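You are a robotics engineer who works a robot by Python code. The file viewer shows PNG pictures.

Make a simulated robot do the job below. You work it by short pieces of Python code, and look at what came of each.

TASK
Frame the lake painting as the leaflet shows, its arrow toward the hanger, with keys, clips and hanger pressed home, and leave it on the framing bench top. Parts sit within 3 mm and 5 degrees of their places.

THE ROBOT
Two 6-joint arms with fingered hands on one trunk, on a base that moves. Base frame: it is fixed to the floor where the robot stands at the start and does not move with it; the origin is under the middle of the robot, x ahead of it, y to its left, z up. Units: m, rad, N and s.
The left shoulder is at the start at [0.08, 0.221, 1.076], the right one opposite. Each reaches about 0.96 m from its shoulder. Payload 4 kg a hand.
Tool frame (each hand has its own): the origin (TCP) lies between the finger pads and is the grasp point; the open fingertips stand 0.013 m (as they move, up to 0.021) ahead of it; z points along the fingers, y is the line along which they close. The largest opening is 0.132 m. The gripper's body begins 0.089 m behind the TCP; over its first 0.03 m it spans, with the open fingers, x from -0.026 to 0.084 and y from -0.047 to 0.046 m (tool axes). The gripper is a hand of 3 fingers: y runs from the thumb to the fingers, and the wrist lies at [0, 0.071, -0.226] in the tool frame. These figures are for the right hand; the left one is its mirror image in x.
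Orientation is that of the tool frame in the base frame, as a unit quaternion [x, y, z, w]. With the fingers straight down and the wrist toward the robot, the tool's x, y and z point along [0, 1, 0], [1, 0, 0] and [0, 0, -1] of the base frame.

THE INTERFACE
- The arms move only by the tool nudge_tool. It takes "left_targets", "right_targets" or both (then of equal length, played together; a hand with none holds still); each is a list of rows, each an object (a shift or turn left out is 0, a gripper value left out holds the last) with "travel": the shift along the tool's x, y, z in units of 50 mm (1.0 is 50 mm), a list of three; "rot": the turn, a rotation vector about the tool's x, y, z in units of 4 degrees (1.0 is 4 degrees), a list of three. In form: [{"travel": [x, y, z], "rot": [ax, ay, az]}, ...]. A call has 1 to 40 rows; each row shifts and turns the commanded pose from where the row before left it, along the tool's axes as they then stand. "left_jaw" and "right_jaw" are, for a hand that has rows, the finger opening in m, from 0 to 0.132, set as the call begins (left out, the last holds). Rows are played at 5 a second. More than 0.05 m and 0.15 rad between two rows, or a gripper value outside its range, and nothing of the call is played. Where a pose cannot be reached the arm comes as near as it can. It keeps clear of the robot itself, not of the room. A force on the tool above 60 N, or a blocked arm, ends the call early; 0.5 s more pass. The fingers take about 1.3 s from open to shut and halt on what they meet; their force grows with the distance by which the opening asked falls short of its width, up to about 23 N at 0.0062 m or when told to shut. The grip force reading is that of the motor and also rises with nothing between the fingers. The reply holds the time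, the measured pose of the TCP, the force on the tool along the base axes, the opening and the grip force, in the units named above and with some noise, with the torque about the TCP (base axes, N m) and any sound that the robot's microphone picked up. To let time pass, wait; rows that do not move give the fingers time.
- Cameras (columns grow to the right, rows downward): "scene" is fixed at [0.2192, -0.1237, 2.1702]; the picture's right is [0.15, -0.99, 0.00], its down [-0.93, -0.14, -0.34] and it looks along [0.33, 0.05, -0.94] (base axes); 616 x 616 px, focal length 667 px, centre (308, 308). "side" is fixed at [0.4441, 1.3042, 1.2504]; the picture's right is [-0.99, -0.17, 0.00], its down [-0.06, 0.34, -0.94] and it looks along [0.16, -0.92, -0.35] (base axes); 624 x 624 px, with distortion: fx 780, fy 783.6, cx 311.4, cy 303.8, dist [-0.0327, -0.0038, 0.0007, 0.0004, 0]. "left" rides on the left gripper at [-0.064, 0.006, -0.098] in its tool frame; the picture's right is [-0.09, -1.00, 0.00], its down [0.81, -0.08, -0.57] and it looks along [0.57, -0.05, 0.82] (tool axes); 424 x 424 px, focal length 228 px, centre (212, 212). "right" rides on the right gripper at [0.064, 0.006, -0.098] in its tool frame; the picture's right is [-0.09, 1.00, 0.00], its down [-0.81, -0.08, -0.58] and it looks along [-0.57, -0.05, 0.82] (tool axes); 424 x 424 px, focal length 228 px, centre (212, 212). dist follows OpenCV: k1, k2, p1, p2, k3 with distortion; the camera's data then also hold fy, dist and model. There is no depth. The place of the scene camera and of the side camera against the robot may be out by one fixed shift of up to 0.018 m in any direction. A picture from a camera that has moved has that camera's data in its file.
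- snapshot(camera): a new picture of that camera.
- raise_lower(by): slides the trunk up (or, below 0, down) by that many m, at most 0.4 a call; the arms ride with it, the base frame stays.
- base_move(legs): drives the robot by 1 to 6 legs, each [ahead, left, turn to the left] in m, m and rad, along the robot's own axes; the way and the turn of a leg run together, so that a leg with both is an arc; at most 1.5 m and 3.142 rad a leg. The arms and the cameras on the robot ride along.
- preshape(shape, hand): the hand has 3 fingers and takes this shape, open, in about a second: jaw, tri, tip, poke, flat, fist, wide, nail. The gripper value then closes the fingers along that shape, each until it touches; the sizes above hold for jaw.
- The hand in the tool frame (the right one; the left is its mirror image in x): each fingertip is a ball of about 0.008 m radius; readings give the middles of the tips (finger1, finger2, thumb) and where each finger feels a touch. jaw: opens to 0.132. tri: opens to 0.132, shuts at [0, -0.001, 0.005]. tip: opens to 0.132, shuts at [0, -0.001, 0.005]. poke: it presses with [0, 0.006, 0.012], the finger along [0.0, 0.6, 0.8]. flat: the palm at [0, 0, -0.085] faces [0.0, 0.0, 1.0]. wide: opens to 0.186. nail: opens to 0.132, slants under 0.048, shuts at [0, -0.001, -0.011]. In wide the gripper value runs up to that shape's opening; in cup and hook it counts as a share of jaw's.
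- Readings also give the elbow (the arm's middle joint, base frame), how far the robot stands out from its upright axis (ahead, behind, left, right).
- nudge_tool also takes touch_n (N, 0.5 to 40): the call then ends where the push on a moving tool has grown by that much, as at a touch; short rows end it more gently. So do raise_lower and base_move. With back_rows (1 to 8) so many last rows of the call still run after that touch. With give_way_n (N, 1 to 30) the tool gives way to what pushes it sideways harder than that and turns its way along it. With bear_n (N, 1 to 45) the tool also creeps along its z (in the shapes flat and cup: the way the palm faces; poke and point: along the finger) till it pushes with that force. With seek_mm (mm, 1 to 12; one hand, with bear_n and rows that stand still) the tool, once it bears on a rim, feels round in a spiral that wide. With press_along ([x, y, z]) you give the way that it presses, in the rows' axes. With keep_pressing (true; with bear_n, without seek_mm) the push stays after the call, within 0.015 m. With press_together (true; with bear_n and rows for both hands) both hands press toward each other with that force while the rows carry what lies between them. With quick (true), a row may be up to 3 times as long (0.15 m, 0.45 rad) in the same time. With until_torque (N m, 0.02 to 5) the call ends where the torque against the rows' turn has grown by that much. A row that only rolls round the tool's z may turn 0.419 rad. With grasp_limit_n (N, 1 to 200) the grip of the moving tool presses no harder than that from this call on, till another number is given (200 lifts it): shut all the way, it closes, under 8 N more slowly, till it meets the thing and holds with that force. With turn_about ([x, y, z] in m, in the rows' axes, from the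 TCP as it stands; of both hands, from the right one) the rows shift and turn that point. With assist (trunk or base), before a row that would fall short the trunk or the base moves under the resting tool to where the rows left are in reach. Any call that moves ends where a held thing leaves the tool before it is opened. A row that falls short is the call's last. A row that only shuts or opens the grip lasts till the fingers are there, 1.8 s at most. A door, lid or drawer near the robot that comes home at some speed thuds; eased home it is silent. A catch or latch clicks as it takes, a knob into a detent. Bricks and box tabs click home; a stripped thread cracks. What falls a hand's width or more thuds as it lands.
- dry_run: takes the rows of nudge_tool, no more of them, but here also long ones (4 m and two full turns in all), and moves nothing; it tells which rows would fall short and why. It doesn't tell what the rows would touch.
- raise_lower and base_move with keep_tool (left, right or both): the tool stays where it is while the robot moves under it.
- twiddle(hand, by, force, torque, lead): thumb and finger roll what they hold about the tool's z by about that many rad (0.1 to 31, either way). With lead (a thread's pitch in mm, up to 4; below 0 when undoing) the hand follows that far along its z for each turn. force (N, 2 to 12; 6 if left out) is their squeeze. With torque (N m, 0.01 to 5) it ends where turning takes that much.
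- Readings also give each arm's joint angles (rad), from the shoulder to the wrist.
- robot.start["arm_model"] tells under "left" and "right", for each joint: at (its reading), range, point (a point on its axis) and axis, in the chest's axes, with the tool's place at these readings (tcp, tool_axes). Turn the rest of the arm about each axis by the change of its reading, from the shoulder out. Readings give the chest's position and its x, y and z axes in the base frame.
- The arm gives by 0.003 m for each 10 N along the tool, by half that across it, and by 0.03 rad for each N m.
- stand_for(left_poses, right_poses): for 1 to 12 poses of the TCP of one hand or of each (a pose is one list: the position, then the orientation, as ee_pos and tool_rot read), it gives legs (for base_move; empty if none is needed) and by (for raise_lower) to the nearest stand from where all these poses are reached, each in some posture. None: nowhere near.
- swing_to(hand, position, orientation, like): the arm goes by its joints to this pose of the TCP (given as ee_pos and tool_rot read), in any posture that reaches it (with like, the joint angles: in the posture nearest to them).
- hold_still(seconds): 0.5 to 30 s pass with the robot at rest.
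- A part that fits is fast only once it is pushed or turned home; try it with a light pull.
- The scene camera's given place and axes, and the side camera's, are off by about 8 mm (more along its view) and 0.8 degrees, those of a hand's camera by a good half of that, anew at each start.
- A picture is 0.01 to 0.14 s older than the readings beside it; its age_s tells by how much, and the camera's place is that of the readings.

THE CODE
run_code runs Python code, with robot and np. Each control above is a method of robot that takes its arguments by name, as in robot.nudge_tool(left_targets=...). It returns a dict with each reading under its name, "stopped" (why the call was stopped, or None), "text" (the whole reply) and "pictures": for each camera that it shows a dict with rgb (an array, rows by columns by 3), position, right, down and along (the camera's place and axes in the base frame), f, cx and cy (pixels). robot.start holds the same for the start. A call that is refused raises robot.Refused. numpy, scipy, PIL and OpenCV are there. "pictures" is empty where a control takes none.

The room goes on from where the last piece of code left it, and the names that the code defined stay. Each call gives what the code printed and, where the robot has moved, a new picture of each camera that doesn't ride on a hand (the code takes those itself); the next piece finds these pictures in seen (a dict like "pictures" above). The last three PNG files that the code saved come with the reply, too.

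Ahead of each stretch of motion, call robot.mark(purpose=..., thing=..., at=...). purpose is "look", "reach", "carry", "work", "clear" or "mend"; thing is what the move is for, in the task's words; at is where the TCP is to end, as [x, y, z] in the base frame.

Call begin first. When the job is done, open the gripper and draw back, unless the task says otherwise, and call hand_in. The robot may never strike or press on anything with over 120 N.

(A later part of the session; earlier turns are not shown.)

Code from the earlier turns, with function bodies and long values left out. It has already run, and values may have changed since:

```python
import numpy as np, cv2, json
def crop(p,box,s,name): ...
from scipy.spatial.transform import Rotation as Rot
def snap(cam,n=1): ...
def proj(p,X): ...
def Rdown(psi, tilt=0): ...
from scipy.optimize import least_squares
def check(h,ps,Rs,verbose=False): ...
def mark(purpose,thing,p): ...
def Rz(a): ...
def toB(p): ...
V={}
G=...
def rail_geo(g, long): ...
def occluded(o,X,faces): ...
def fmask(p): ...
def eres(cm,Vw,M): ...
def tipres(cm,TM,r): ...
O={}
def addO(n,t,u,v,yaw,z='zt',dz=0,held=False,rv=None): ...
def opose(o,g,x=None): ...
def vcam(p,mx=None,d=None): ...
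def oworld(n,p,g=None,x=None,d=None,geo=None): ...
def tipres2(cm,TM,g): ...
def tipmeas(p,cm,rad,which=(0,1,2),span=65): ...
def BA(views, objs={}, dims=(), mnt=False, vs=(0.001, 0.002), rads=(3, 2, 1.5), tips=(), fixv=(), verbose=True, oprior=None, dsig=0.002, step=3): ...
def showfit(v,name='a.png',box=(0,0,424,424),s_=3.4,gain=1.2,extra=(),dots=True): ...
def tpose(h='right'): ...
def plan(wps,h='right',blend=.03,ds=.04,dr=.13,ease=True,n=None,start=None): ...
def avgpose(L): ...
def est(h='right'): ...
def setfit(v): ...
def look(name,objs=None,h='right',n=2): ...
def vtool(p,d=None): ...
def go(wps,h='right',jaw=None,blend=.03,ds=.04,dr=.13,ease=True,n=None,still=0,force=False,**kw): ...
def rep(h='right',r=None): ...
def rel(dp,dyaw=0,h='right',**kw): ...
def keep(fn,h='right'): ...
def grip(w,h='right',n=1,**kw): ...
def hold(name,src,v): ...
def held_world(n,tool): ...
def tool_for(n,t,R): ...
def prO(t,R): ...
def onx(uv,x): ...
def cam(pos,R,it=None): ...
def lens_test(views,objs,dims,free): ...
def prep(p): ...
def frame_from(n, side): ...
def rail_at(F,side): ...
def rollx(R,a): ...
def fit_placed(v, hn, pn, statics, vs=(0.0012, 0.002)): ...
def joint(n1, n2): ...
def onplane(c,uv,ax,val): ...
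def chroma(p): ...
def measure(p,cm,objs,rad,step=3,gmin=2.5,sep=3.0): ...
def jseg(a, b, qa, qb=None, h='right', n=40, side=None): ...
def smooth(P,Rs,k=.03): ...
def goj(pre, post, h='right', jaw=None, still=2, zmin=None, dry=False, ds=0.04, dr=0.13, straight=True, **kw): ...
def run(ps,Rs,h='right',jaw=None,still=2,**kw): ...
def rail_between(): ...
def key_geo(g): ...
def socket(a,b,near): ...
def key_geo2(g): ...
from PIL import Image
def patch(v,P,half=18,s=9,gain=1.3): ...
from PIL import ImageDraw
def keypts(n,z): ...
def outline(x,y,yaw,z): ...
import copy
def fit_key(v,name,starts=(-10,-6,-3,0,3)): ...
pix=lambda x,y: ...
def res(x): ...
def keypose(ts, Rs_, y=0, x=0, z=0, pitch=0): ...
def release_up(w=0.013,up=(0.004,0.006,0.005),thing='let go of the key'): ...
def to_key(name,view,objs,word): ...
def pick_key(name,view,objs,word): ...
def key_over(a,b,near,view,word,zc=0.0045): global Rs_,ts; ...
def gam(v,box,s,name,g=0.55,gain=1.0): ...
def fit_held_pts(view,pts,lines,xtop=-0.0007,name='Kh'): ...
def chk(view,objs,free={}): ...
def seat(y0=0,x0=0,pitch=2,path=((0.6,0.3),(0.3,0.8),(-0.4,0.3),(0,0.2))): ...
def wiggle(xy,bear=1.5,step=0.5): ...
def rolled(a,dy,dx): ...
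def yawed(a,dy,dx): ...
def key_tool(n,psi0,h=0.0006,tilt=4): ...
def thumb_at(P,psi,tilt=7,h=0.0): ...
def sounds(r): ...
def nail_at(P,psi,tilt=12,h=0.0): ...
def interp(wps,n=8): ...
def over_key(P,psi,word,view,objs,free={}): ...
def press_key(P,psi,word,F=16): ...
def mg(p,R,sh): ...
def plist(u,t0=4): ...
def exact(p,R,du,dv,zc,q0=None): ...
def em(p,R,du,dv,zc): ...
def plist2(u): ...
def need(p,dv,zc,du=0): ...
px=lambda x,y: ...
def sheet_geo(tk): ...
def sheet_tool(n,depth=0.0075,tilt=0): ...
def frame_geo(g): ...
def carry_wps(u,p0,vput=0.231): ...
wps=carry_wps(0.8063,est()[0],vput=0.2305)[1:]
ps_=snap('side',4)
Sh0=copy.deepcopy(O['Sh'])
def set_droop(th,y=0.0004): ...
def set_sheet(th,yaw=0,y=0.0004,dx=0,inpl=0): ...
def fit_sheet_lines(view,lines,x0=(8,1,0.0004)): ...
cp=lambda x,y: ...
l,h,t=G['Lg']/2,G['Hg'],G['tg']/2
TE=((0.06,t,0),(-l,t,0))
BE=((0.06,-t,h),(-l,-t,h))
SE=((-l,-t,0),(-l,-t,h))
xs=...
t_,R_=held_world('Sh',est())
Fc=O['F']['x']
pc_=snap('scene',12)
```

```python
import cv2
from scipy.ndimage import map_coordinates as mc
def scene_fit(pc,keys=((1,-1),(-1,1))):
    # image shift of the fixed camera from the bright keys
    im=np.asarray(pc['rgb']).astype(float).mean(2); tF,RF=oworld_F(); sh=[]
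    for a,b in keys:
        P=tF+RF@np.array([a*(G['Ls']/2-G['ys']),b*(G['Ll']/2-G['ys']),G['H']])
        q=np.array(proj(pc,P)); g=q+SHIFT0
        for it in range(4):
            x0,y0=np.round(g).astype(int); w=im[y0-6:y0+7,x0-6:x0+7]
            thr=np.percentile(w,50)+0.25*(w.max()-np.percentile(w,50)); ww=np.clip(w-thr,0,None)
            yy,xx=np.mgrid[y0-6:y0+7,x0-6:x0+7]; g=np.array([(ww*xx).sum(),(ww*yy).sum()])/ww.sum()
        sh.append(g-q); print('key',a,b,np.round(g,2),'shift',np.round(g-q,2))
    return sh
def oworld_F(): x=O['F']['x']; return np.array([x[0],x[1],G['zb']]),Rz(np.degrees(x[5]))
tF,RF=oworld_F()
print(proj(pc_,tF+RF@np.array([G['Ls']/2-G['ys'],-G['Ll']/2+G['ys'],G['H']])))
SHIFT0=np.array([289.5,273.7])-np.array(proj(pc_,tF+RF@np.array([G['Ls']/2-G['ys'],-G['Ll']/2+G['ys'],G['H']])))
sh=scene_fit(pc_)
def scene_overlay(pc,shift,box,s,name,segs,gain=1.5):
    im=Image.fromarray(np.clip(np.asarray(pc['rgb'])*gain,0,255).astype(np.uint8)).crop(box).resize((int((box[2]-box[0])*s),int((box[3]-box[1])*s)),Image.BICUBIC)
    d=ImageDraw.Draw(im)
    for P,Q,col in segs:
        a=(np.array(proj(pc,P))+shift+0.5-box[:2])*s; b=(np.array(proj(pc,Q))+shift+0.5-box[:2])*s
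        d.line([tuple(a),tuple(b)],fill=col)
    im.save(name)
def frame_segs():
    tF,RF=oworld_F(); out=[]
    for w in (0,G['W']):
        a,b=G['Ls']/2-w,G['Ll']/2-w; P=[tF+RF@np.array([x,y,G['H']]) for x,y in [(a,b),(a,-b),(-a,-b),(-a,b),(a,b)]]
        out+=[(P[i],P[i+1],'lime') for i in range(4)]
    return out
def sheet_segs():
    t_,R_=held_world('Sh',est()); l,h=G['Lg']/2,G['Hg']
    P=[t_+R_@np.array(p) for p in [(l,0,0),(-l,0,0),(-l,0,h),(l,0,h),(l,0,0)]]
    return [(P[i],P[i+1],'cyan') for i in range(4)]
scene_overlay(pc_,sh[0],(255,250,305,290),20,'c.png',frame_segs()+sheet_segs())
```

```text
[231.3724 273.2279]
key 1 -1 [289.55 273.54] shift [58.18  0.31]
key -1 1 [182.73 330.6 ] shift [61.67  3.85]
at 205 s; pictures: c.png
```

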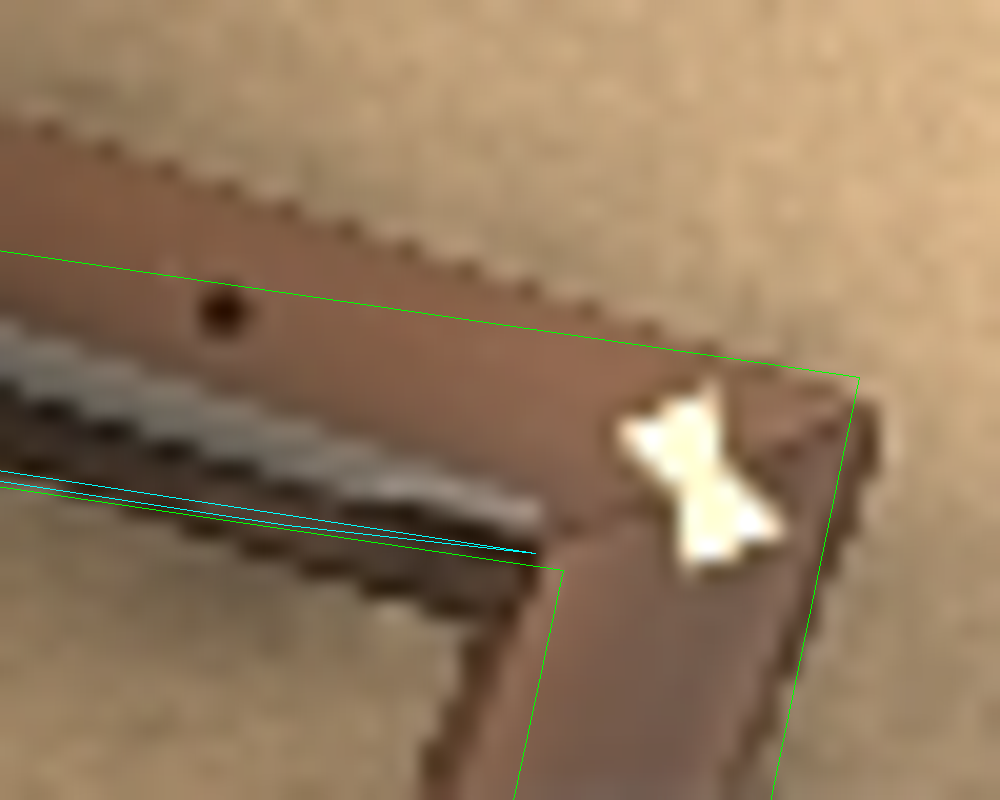

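```python
pcB=toB(pc_); print(pcB['position'])
SHIFT0=np.array([289.5,273.7])-np.array(proj(pcB,tF+RF@np.array([G['Ls']/2-G['ys'],-G['Ll']/2+G['ys'],G['H']])))
sh=scene_fit(pcB)
scene_overlay(pcB,sh[0],(255,250,305,290),20,'c.png',frame_segs()+sheet_segs())
```

```text
[ 0.2378 -0.0825  2.1702]
key 1 -1 [289.55 273.54] shift [-3.97 -3.86]
key -1 1 [173.59 307.36] shift [-3.89 -4.65]
at 205 s; pictures: c.png
```

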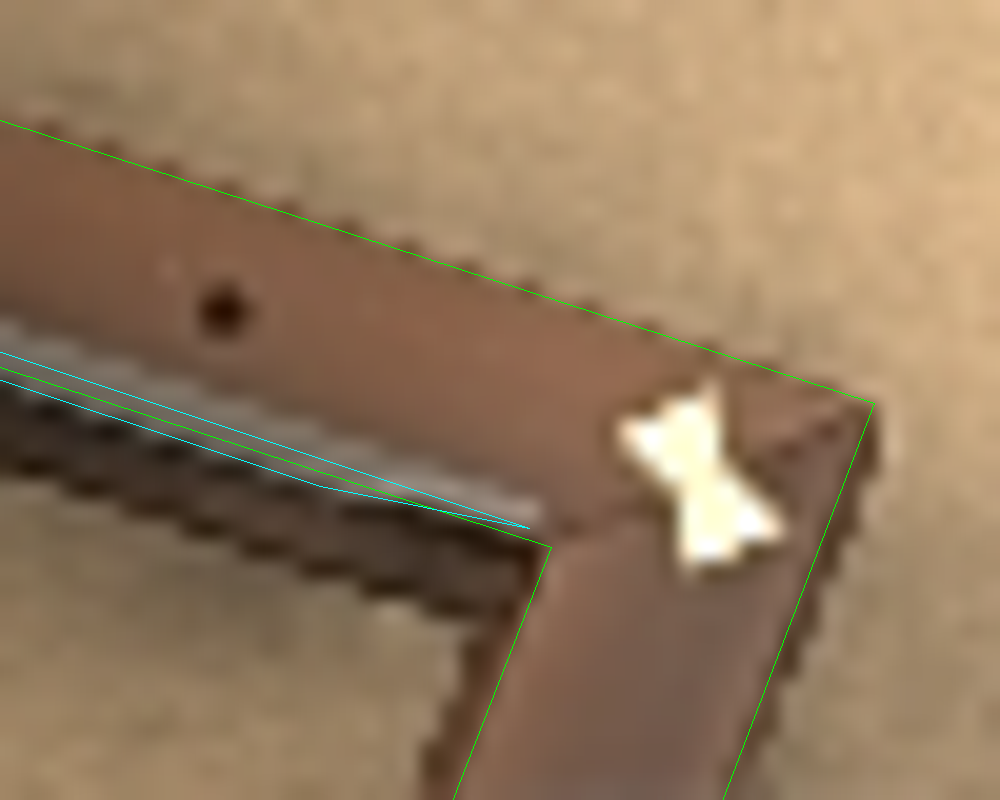

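```python
Sh0['x'][0]-=0.0011; set_sheet(*xs); G['Lg']=0.1802
O['F']['x'][5]=np.radians(-0.3); V['s4']['objs']=['F']; BA(['s4'],{},vs=(0.001,0.002),step=2); setfit('s4')
def bottom(tool=None):
    t_,R_=held_world('Sh',tool or est()); return t_+R_@np.array([0,0,G['Hg']]),R_
def sheet_target(back,z):
    # tool pose that puts the sheet's lower edge level, parallel to the far wall, 'back' short of it, centred
    tF,RF=oworld_F(); b,R_=bottom()
    gam_=np.degrees(np.arcsin(R_[:,2]@RF[:,0]))
    Rw=RF@Rdown(0,gam_); P=tF+RF@np.array([G['Ls']/2-G['W']-back,0,0]); P[2]=z
    return tool_for('Sh',P-Rw@np.array([0,0,G['Hg']]),Rw)
def sheet_report():
    tF,RF=oworld_F(); t_,R_=held_world('Sh',est()); l,h=G['Lg']/2,G['Hg']
    for nm,P,sg in [('BL',(l,0,h),1),('BR',(-l,0,h),-1)]:
        q=RF.T@(t_+R_@np.array(P)-tF); print(nm,'to far wall %.1f side gap %.1f above rail top %.1f'%(1000*(G['Ls']/2-G['W']-q[0]),1000*(G['Ll']/2-G['W']-sg*q[1]),1000*(q[2]-G['H'])))
    print('lean from upright %.1f'%np.degrees(np.arcsin(R_[:,2]@RF[:,0])))
sheet_report()
w=sheet_target(0.005,0.8185)
mark('carry','glass into the frame',sheet_target(0.005,0.805)[0])
r=go([w],ds=0.007,still=2)
look('s5',['F'],n=4); BA(['s5'],{},vs=(0.001,0.002),step=2); setfit('s5'); sheet_report()
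pcB=toB(snap('scene',12)); sh=scene_fit(pcB)
scene_overlay(pcB,sh[0],(255,250,305,290),20,'c.png',frame_segs()+sheet_segs())
V['s5']['objs']=['F','Sh']; showfit('s5','a.png',box=(140,0,260,320),s_=4.4,dots=False,gain=1.1)
```

```text
s4 d [-0.03  0.26 -0.65] [-0.14  0.1   0.07] {'F': (305, 0.16)}
BL to far wall 4.0 side gap 3.3 above rail top 17.3
BR to far wall 5.3 side gap -0.5 above rail top 17.5
lean from upright 21.4
check right rows 4 min margins [1.12 1.22 1.   2.74 0.24 2.25] ik err 0.0000 max dq 0.02 end q [-0.75  0.07  1.52  0.12 -1.72  0.74]
t 206.0 right p [0.6897 0.2324 0.9363] psi 0.4 F [ 0.2 -0.  -0.6] w 0.0001 grip 13.8 stopped None
    {'right_touch': [[0.0123, 0.0008, 0.004], [-0.0114, 0.0014, 0.004], [0.0004, -0.0013, 0.0044]]}
   cam [0.6879 0.233  0.9359] err mm [-1.4  0.5 -0.1] deg [ 0.11 -0.34 -0.34]
s5 d [-0.37 -0.36  0.03] [-0.05 -0.04 -0.28] {'F': (306, 0.2)}
BL to far wall 4.7 side gap 1.9 above rail top 3.2
BR to far wall 6.0 side gap 0.8 above rail top 3.1
lean from upright 21.6
key 1 -1 [289.56 273.55] shift [-3.93 -3.75]
key -1 1 [173.59 307.37] shift [-3.91 -4.75]
at 206 s; pictures: scene, side, c.png, a.png
```

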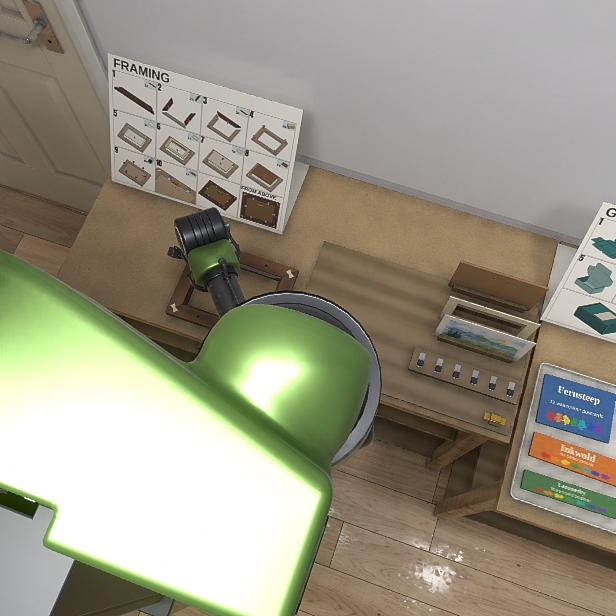

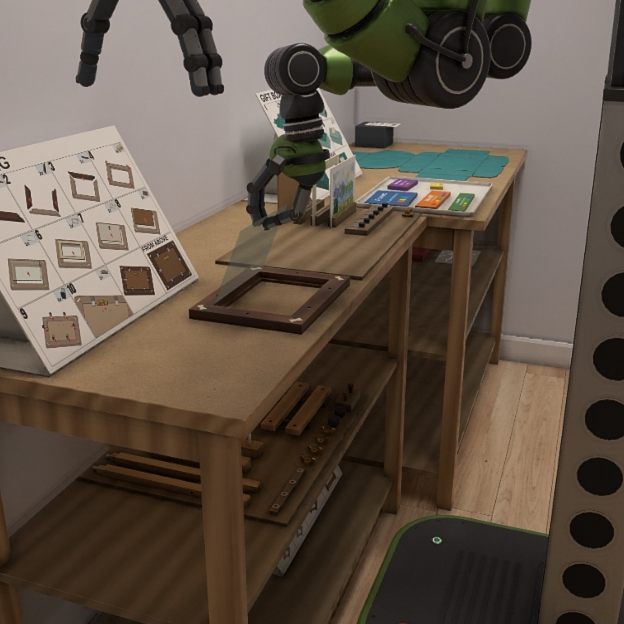

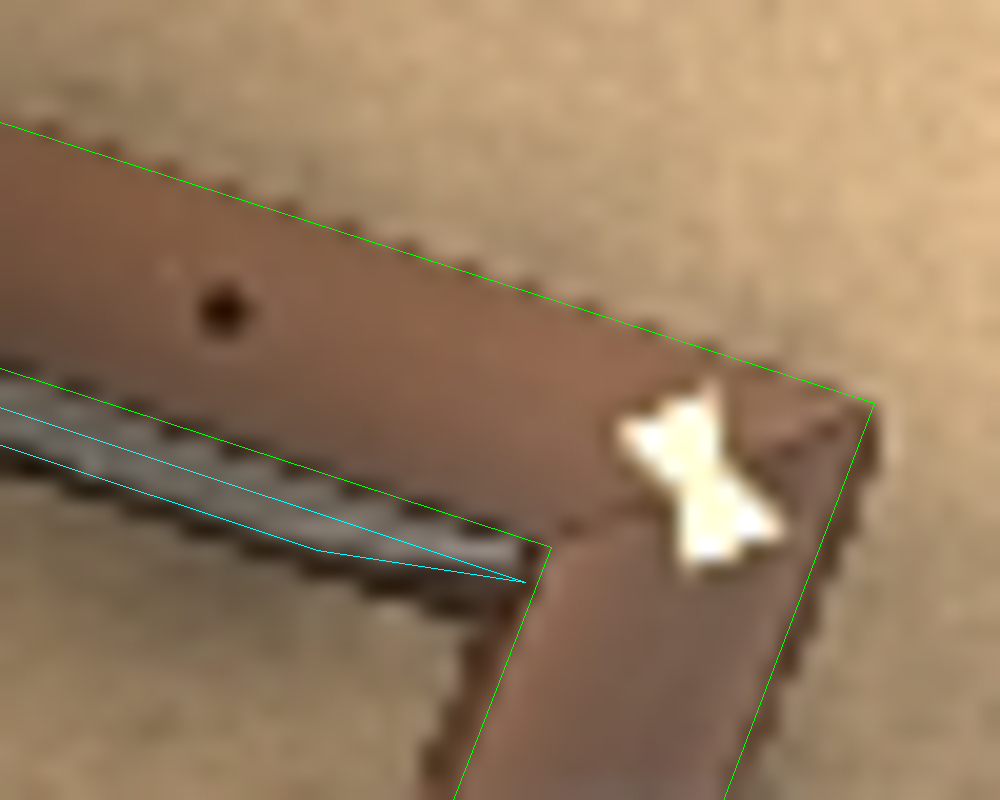

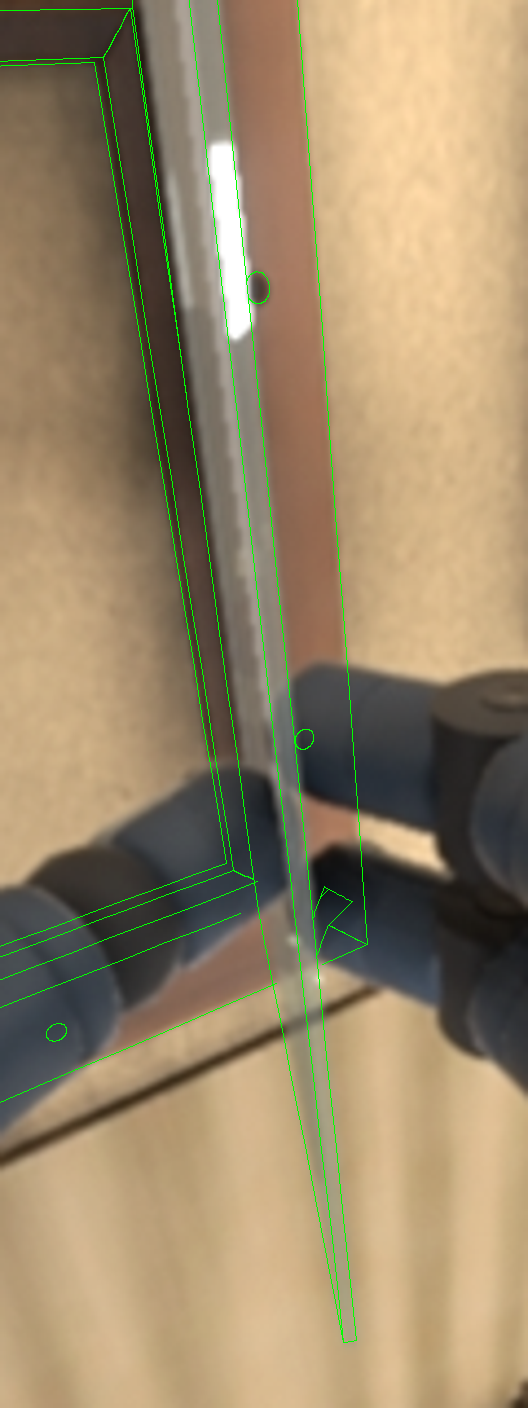

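```python
w=sheet_target(0.0055,0.8035)
p0,R0=est(); w=(np.r_[w[0][0],p0[1]+0.0001,w[0][2]],w[1])
r=go([w],ds=0.0022,ease=False,touch_n=3)
look('s6',['F'],n=4); BA(['s6'],{},vs=(0.001,0.002),step=2); setfit('s6'); sheet_report()
V['s6']['objs']=['F','Sh']; showfit('s6','a.png',box=(140,0,260,320),s_=4.4,dots=False,gain=1.1)
ps_=snap('side',4); crop(ps_,(170,170,370,350),5,'b.png')
pcB=toB(snap('scene',6)); scene_overlay(pcB,sh[0],(255,250,305,290),20,'c.png',frame_segs()+sheet_segs())
```

```text
check right rows 7 min margins [1.12 1.22 1.04 2.74 0.29 2.25] ik err 0.0000 max dq 0.01 end q [-0.75  0.07  1.47  0.12 -1.67  0.74]
t 207.9 right p [0.6904 0.2324 0.9198] psi 0.9 F [-0.6  0.2 -1.2] w 0.0001 grip 14.1 stopped None
    {'right_touch': [[0.012, 0.0018, 0.004], [-0.0112, 0.0009, 0.0045], [-0.0004, -0.0012, 0.0043]]}
   cam [0.6877 0.2319 0.9204] err mm [-0.7 -0.5 -0.4] deg [ 0.14 -0.5   0.19]
s6 d [ 0.41 -0.   -0.1 ] [-0.09 -0.04  0.01] {'F': (336, 0.24)}
BL to far wall 4.7 side gap 1.6 above rail top -12.2
BR to far wall 4.3 side gap 1.1 above rail top -12.2
lean from upright 21.8
at 208 s; pictures: scene, side, a.png, b.png, c.png
```

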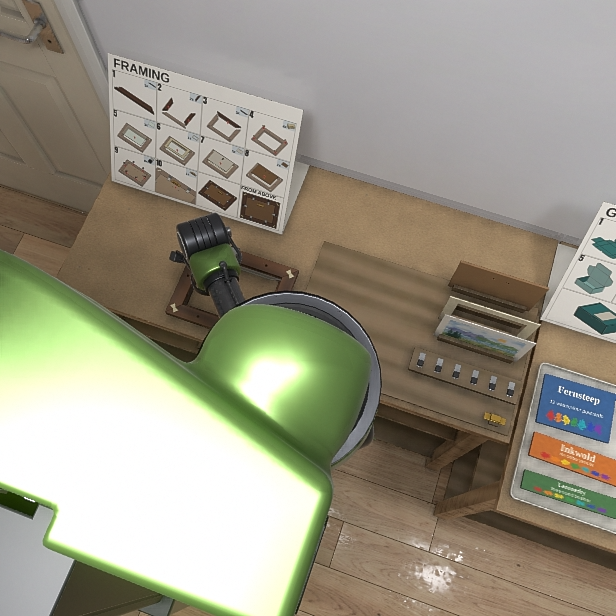

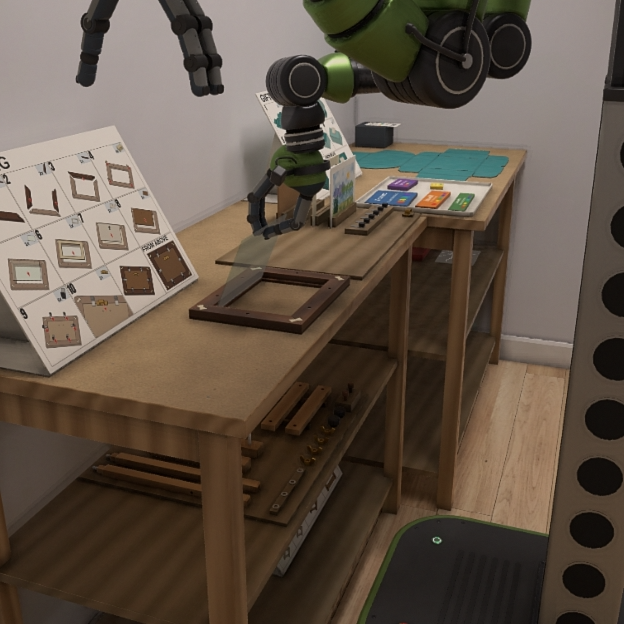

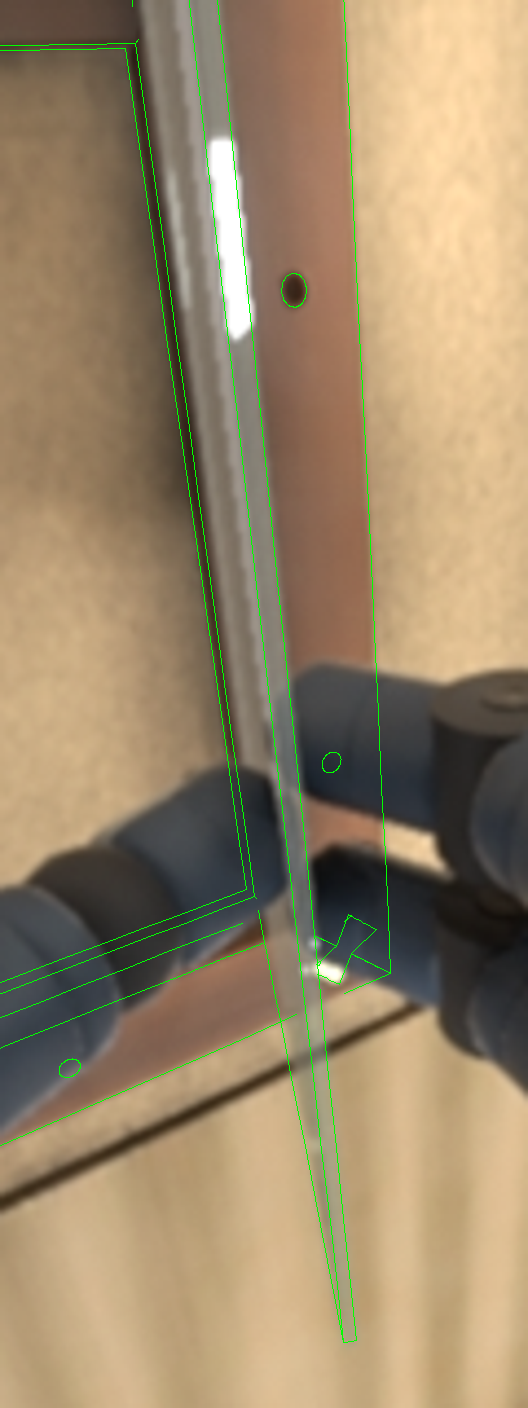

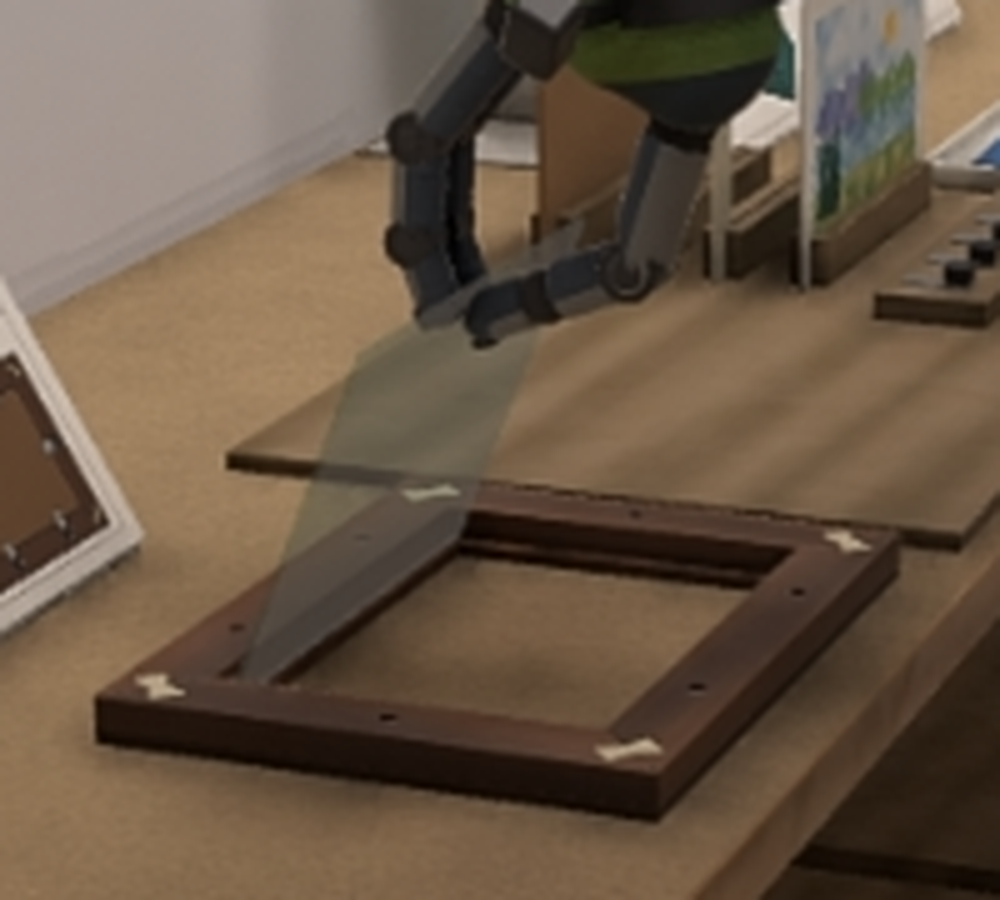

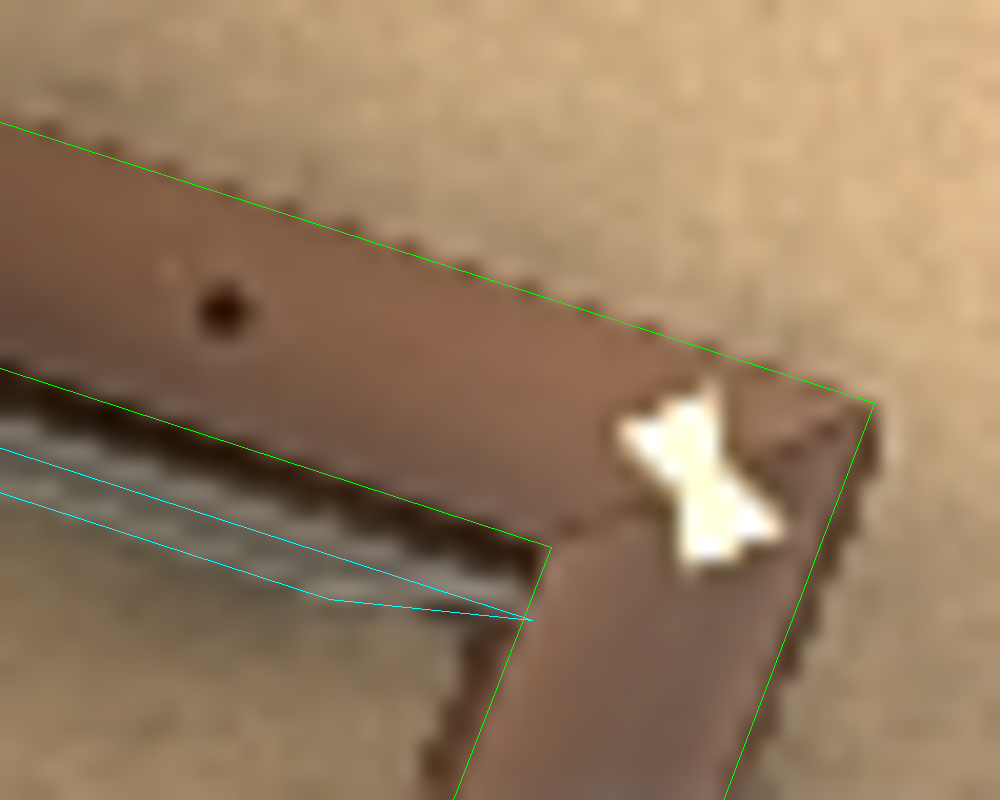

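```python
THO=np.array([0,-0.0344,0.0038]); rT=0.0087; LS=0.130
def lay_path(t,zs,hT=0.0135,tilt_end=12,sig_end=-0.0045,out=0.010):
    tF,RF=oworld_F(); p0,R0=est()
    wall=G['Ls']/2-G['W']; T0=RF.T@(p0+R0@THO-tF); vv=T0[1]; zs=zs-tF[2]
    tilt0=np.degrees(np.arcsin(R0[:,2]@RF[:,0]))
    def Tof(b,s):
        b=np.radians(b); e=np.array([-np.cos(b),np.sin(b)]); n=np.array([np.sin(b),np.cos(b)]); F=np.array([wall-t*np.sin(b),zs])
        if s>=0: return F+(LS-s)*e-rT*n
        f=-s/rT; return F+LS*e+rT*(np.sin(f)*e-np.cos(f)*n)
    s=least_squares(lambda x:(Tof(*x)-T0[[0,2]])*1000,[55,0.007],x_scale=[1,1e-3]); b1,s1=s.x
    be=least_squares(lambda x:(Tof(x[0],sig_end)[1]-G['H']-hT)*1000,[12]).x[0]
    b2=min(46,b1-8); print('start slope %.1f sigma %.1f end slope %.1f tilt0 %.1f'%(b1,s1*1000,be,tilt0))
    wps=[]
    for b in np.linspace(b1,be,12)[1:]:
        sg=np.interp(b,[be,b2,b1],[sig_end,0.0032,s1]); tl=np.interp(b,[be,b2,b1],[tilt_end,tilt0,tilt0])
        T=Tof(b,sg); R=RF@Rdown(0,tl); k=(b1-b)/(b1-be)
        wps.append((tF+RF@np.array([T[0],vv*(1-k),T[1]])-R@THO,R))
    last=(wps[-1][0]-RF[:,0]*out,wps[-1][1])
    return wps,last
wps,last=lay_path(0.002,G['zb']+0.0048)
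for w_ in wps+[last]: print(np.round(w_[0],4),np.round(w_[0]+w_[1]@THO,4))
print(check('right',[w_[0] for w_ in wps],[w_[1] for w_ in wps]))
```

```text
start slope 54.8 sigma 7.1 end slope 13.8 tilt0 30.4
[0.6819 0.2317 0.9165] [0.6541 0.2319 0.8958]
[0.6751 0.2318 0.912 ] [0.6473 0.232  0.8913]
[0.6693 0.2319 0.906 ] [0.6411 0.2321 0.8859]
[0.6644 0.232  0.8989] [0.6354 0.2321 0.88  ]
[0.6597 0.2321 0.8914] [0.6301 0.2322 0.8736]
[0.6555 0.2321 0.8835] [0.6252 0.2323 0.8668]
[0.6516 0.2322 0.8753] [0.6207 0.2324 0.8597]
[0.6482 0.2323 0.8668] [0.6167 0.2324 0.8523]
[0.6452 0.2323 0.858 ] [0.6133 0.2325 0.8447]
[0.6428 0.2324 0.8491] [0.6103 0.2326 0.837 ]
[0.6408 0.2325 0.8399] [0.6079 0.2326 0.829 ]
[0.6308 0.2325 0.8399] [0.5979 0.2327 0.829 ]
check right rows 10 min margins [1.09 1.2  1.06 2.55 0.33 2.23] ik err 0.0000 max dq 0.07 end q [-0.71  0.19  1.09  0.31 -1.66  0.68]
(np.float64(0.3343094905824038), np.float64(4.4317347382346695e-06))
at 208 s; pictures: none, as the robot has not moved
```

```python
mark('carry','lower the glass into the frame on the thumb',wps[-1][0])
r=go(wps,jaw=0.05,ds=0.012,blend=0.004,still=1)
print(sounds(r),r['right_fingertips'])
look('s7',['F'],n=4); BA(['s7'],{},vs=(0.001,0.002),step=2,rads=(4,3,2,1.5)); setfit('s7')
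showfit('s7','a.png')
ps_=snap('side',4); crop(ps_,(170,190,370,350),6,'b.png')
```

```text
check right rows 10 min margins [1.1  1.2  1.06 2.55 0.33 2.23] ik err 0.0000 max dq 0.07 end q [-0.71  0.19  1.09  0.31 -1.66  0.68]
t 210.3 right p [0.6409 0.2334 0.8407] psi -0.2 F [-0.6 -0.4  0.3] w 0.0508 grip 0.1 stopped None
   cam [0.6401 0.2336 0.8387] err mm [-0.7  1.1 -1.3] deg [ 0.18 -0.3   0.14]
[] [[0.0123, 0.0322, 0.005], [-0.0113, 0.0328, 0.0051], [0.0006, -0.035, 0.0043]]
s7 d [-0.54  0.45  0.08] [-0.12 -0.12 -0.11] {'F': (383, 0.12)}
at 210 s; pictures: scene, side, a.png, b.png
```

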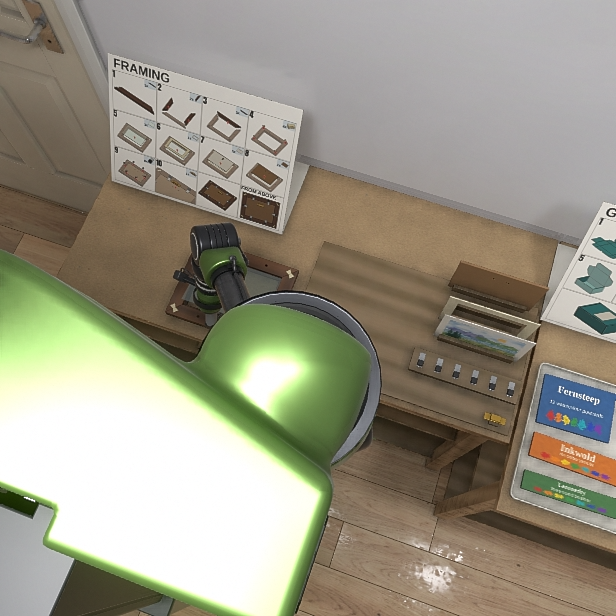

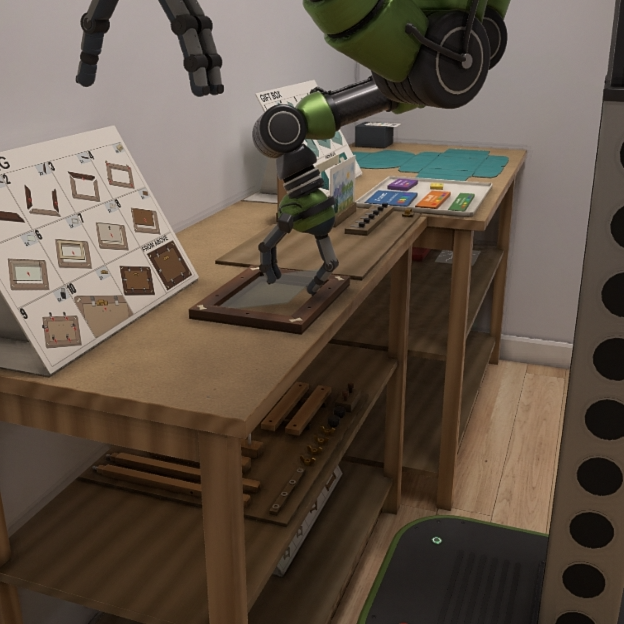

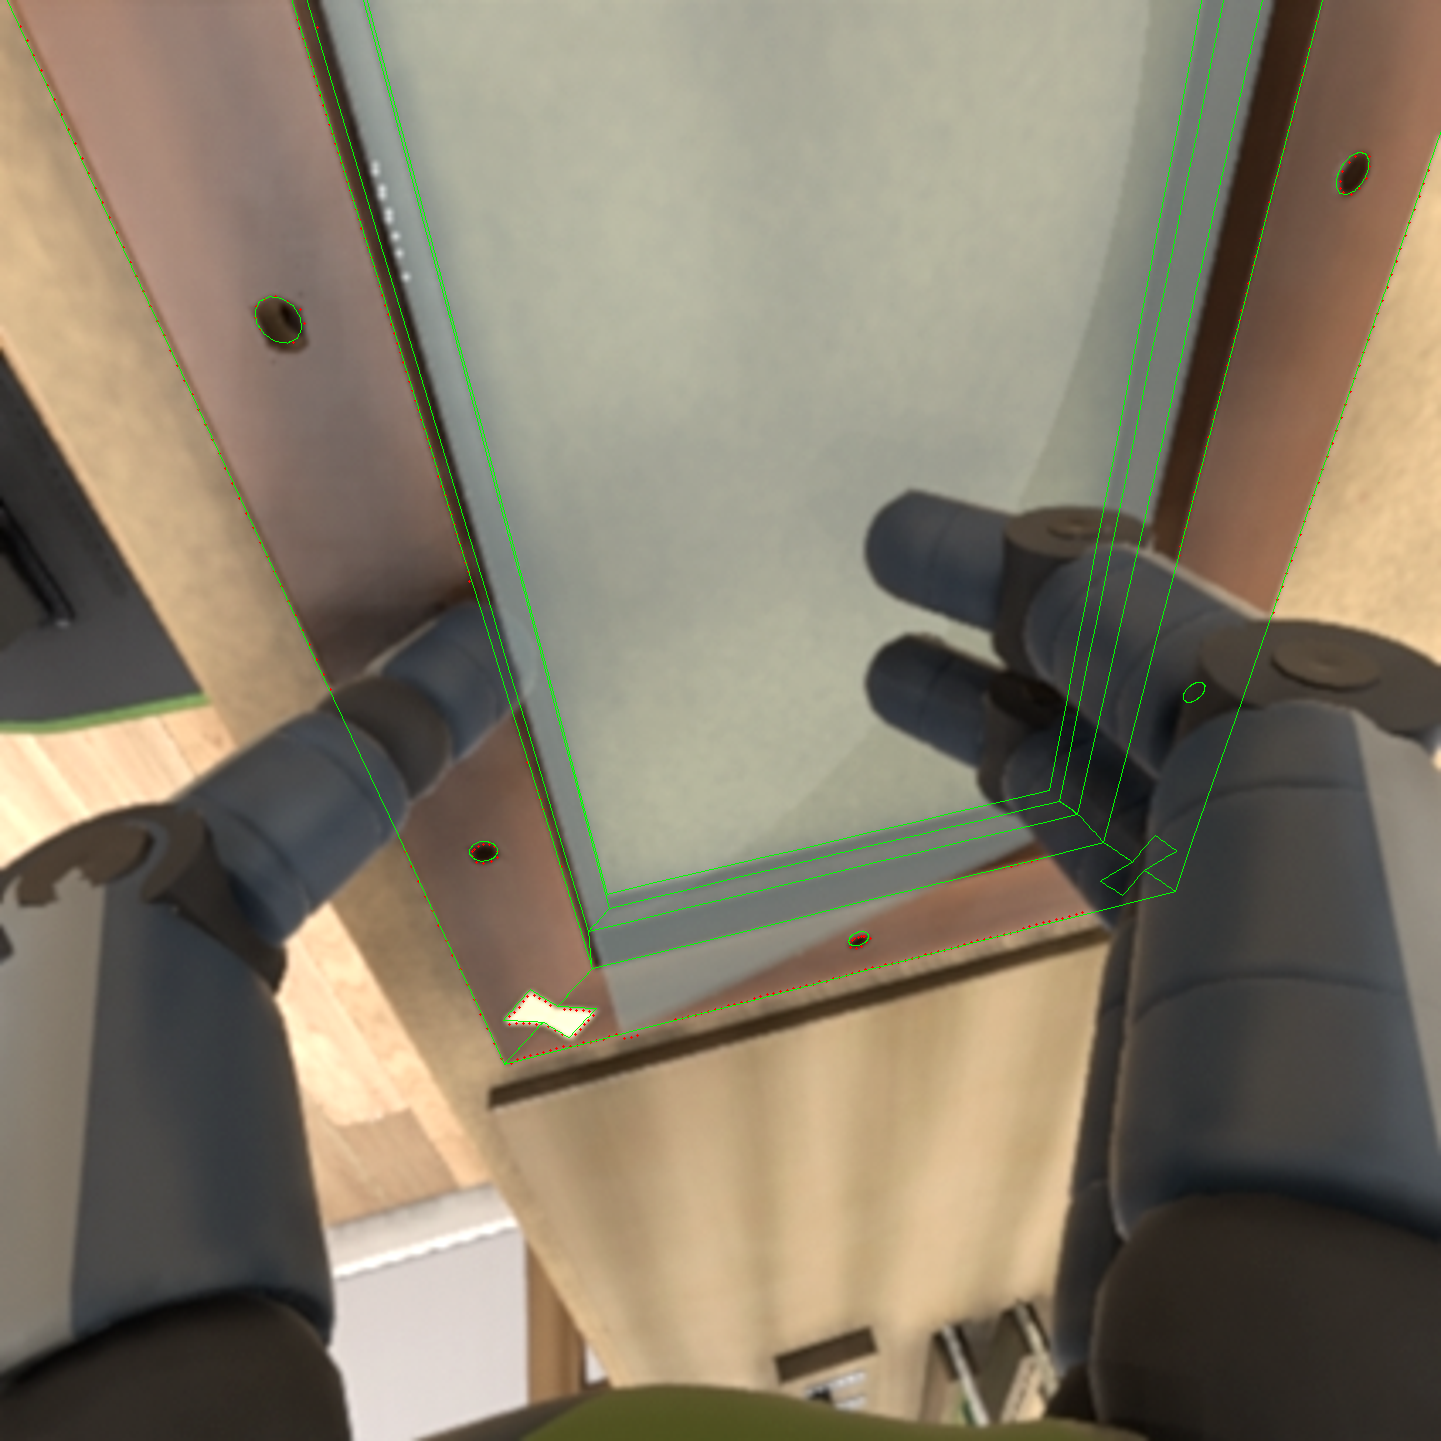

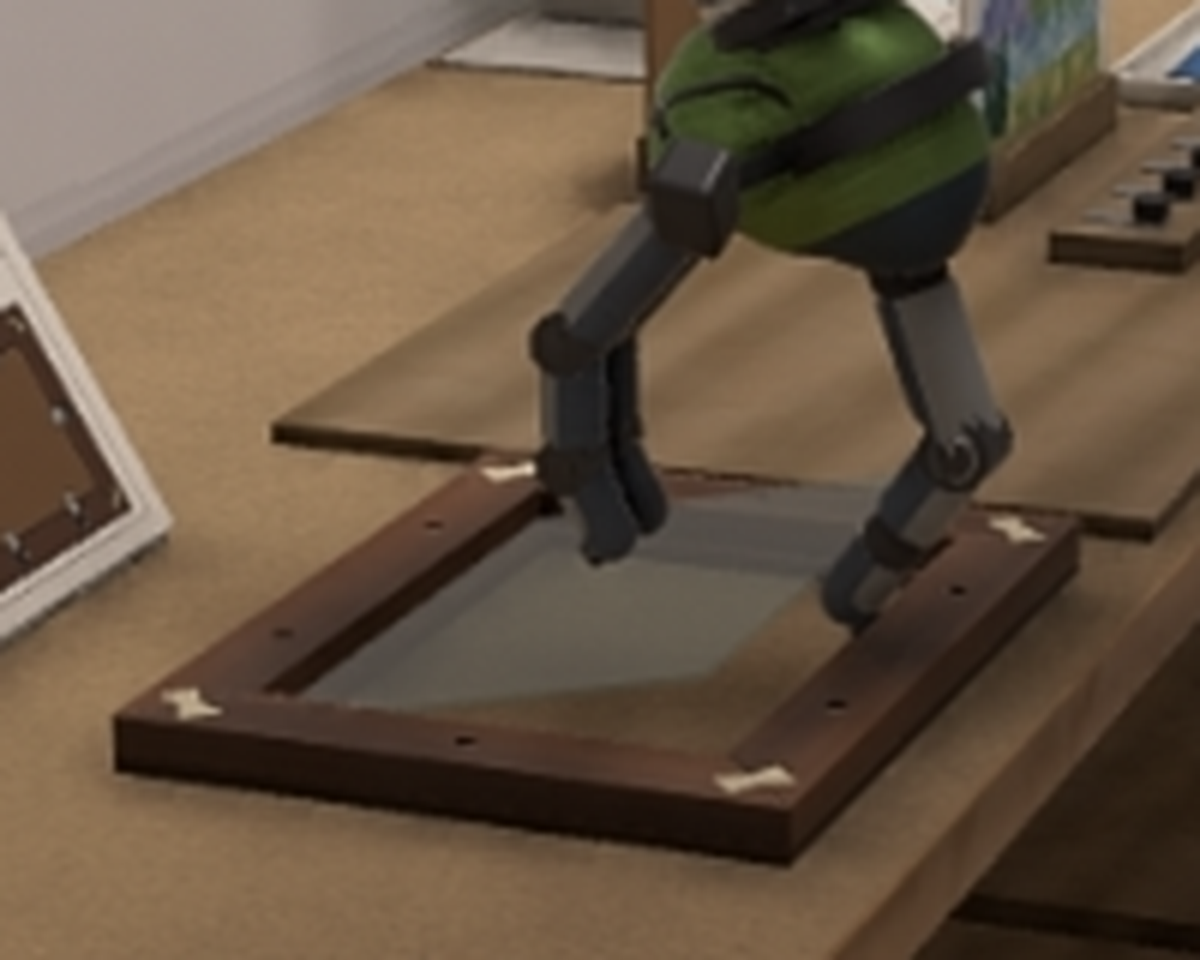

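```python
p0,R0=est()
mark('clear','draw the thumb out from under the glass',p0+np.array([-0.011,0,0]))
r=go([(p0+np.array([-0.011,0,-0.0005]),R0)],n=4,ease=False,still=1)
print(sounds(r))
look('s8',['F'],n=4); BA(['s8'],{},vs=(0.001,0.002),step=2,rads=(4,3,2,1.5)); setfit('s8')
showfit('s8','a.png',dots=False)
ps_=snap('side',4); crop(ps_,(170,190,370,350),6,'b.png')
```

```text
check right rows 4 min margins [1.14 1.31 1.06 2.54 0.35 2.3 ] ik err 0.0000 max dq 0.01 end q [-0.73  0.16  1.13  0.32 -1.66  0.7 ]
t 211.4 right p [0.6306 0.2324 0.8414] psi -0.2 F [-0.1 -0.  -1.1] w 0.0508 grip 0.0 stopped None
   cam [0.6283 0.2324 0.8396] err mm [-0.8 -1.   0.4] deg [0.24 0.01 0.14]
[]
s8 d [0.49 0.36 0.5 ] [-0.09  0.01 -0.1 ] {'F': (406, 0.16)}
at 211 s; pictures: scene, side, a.png, b.png
```

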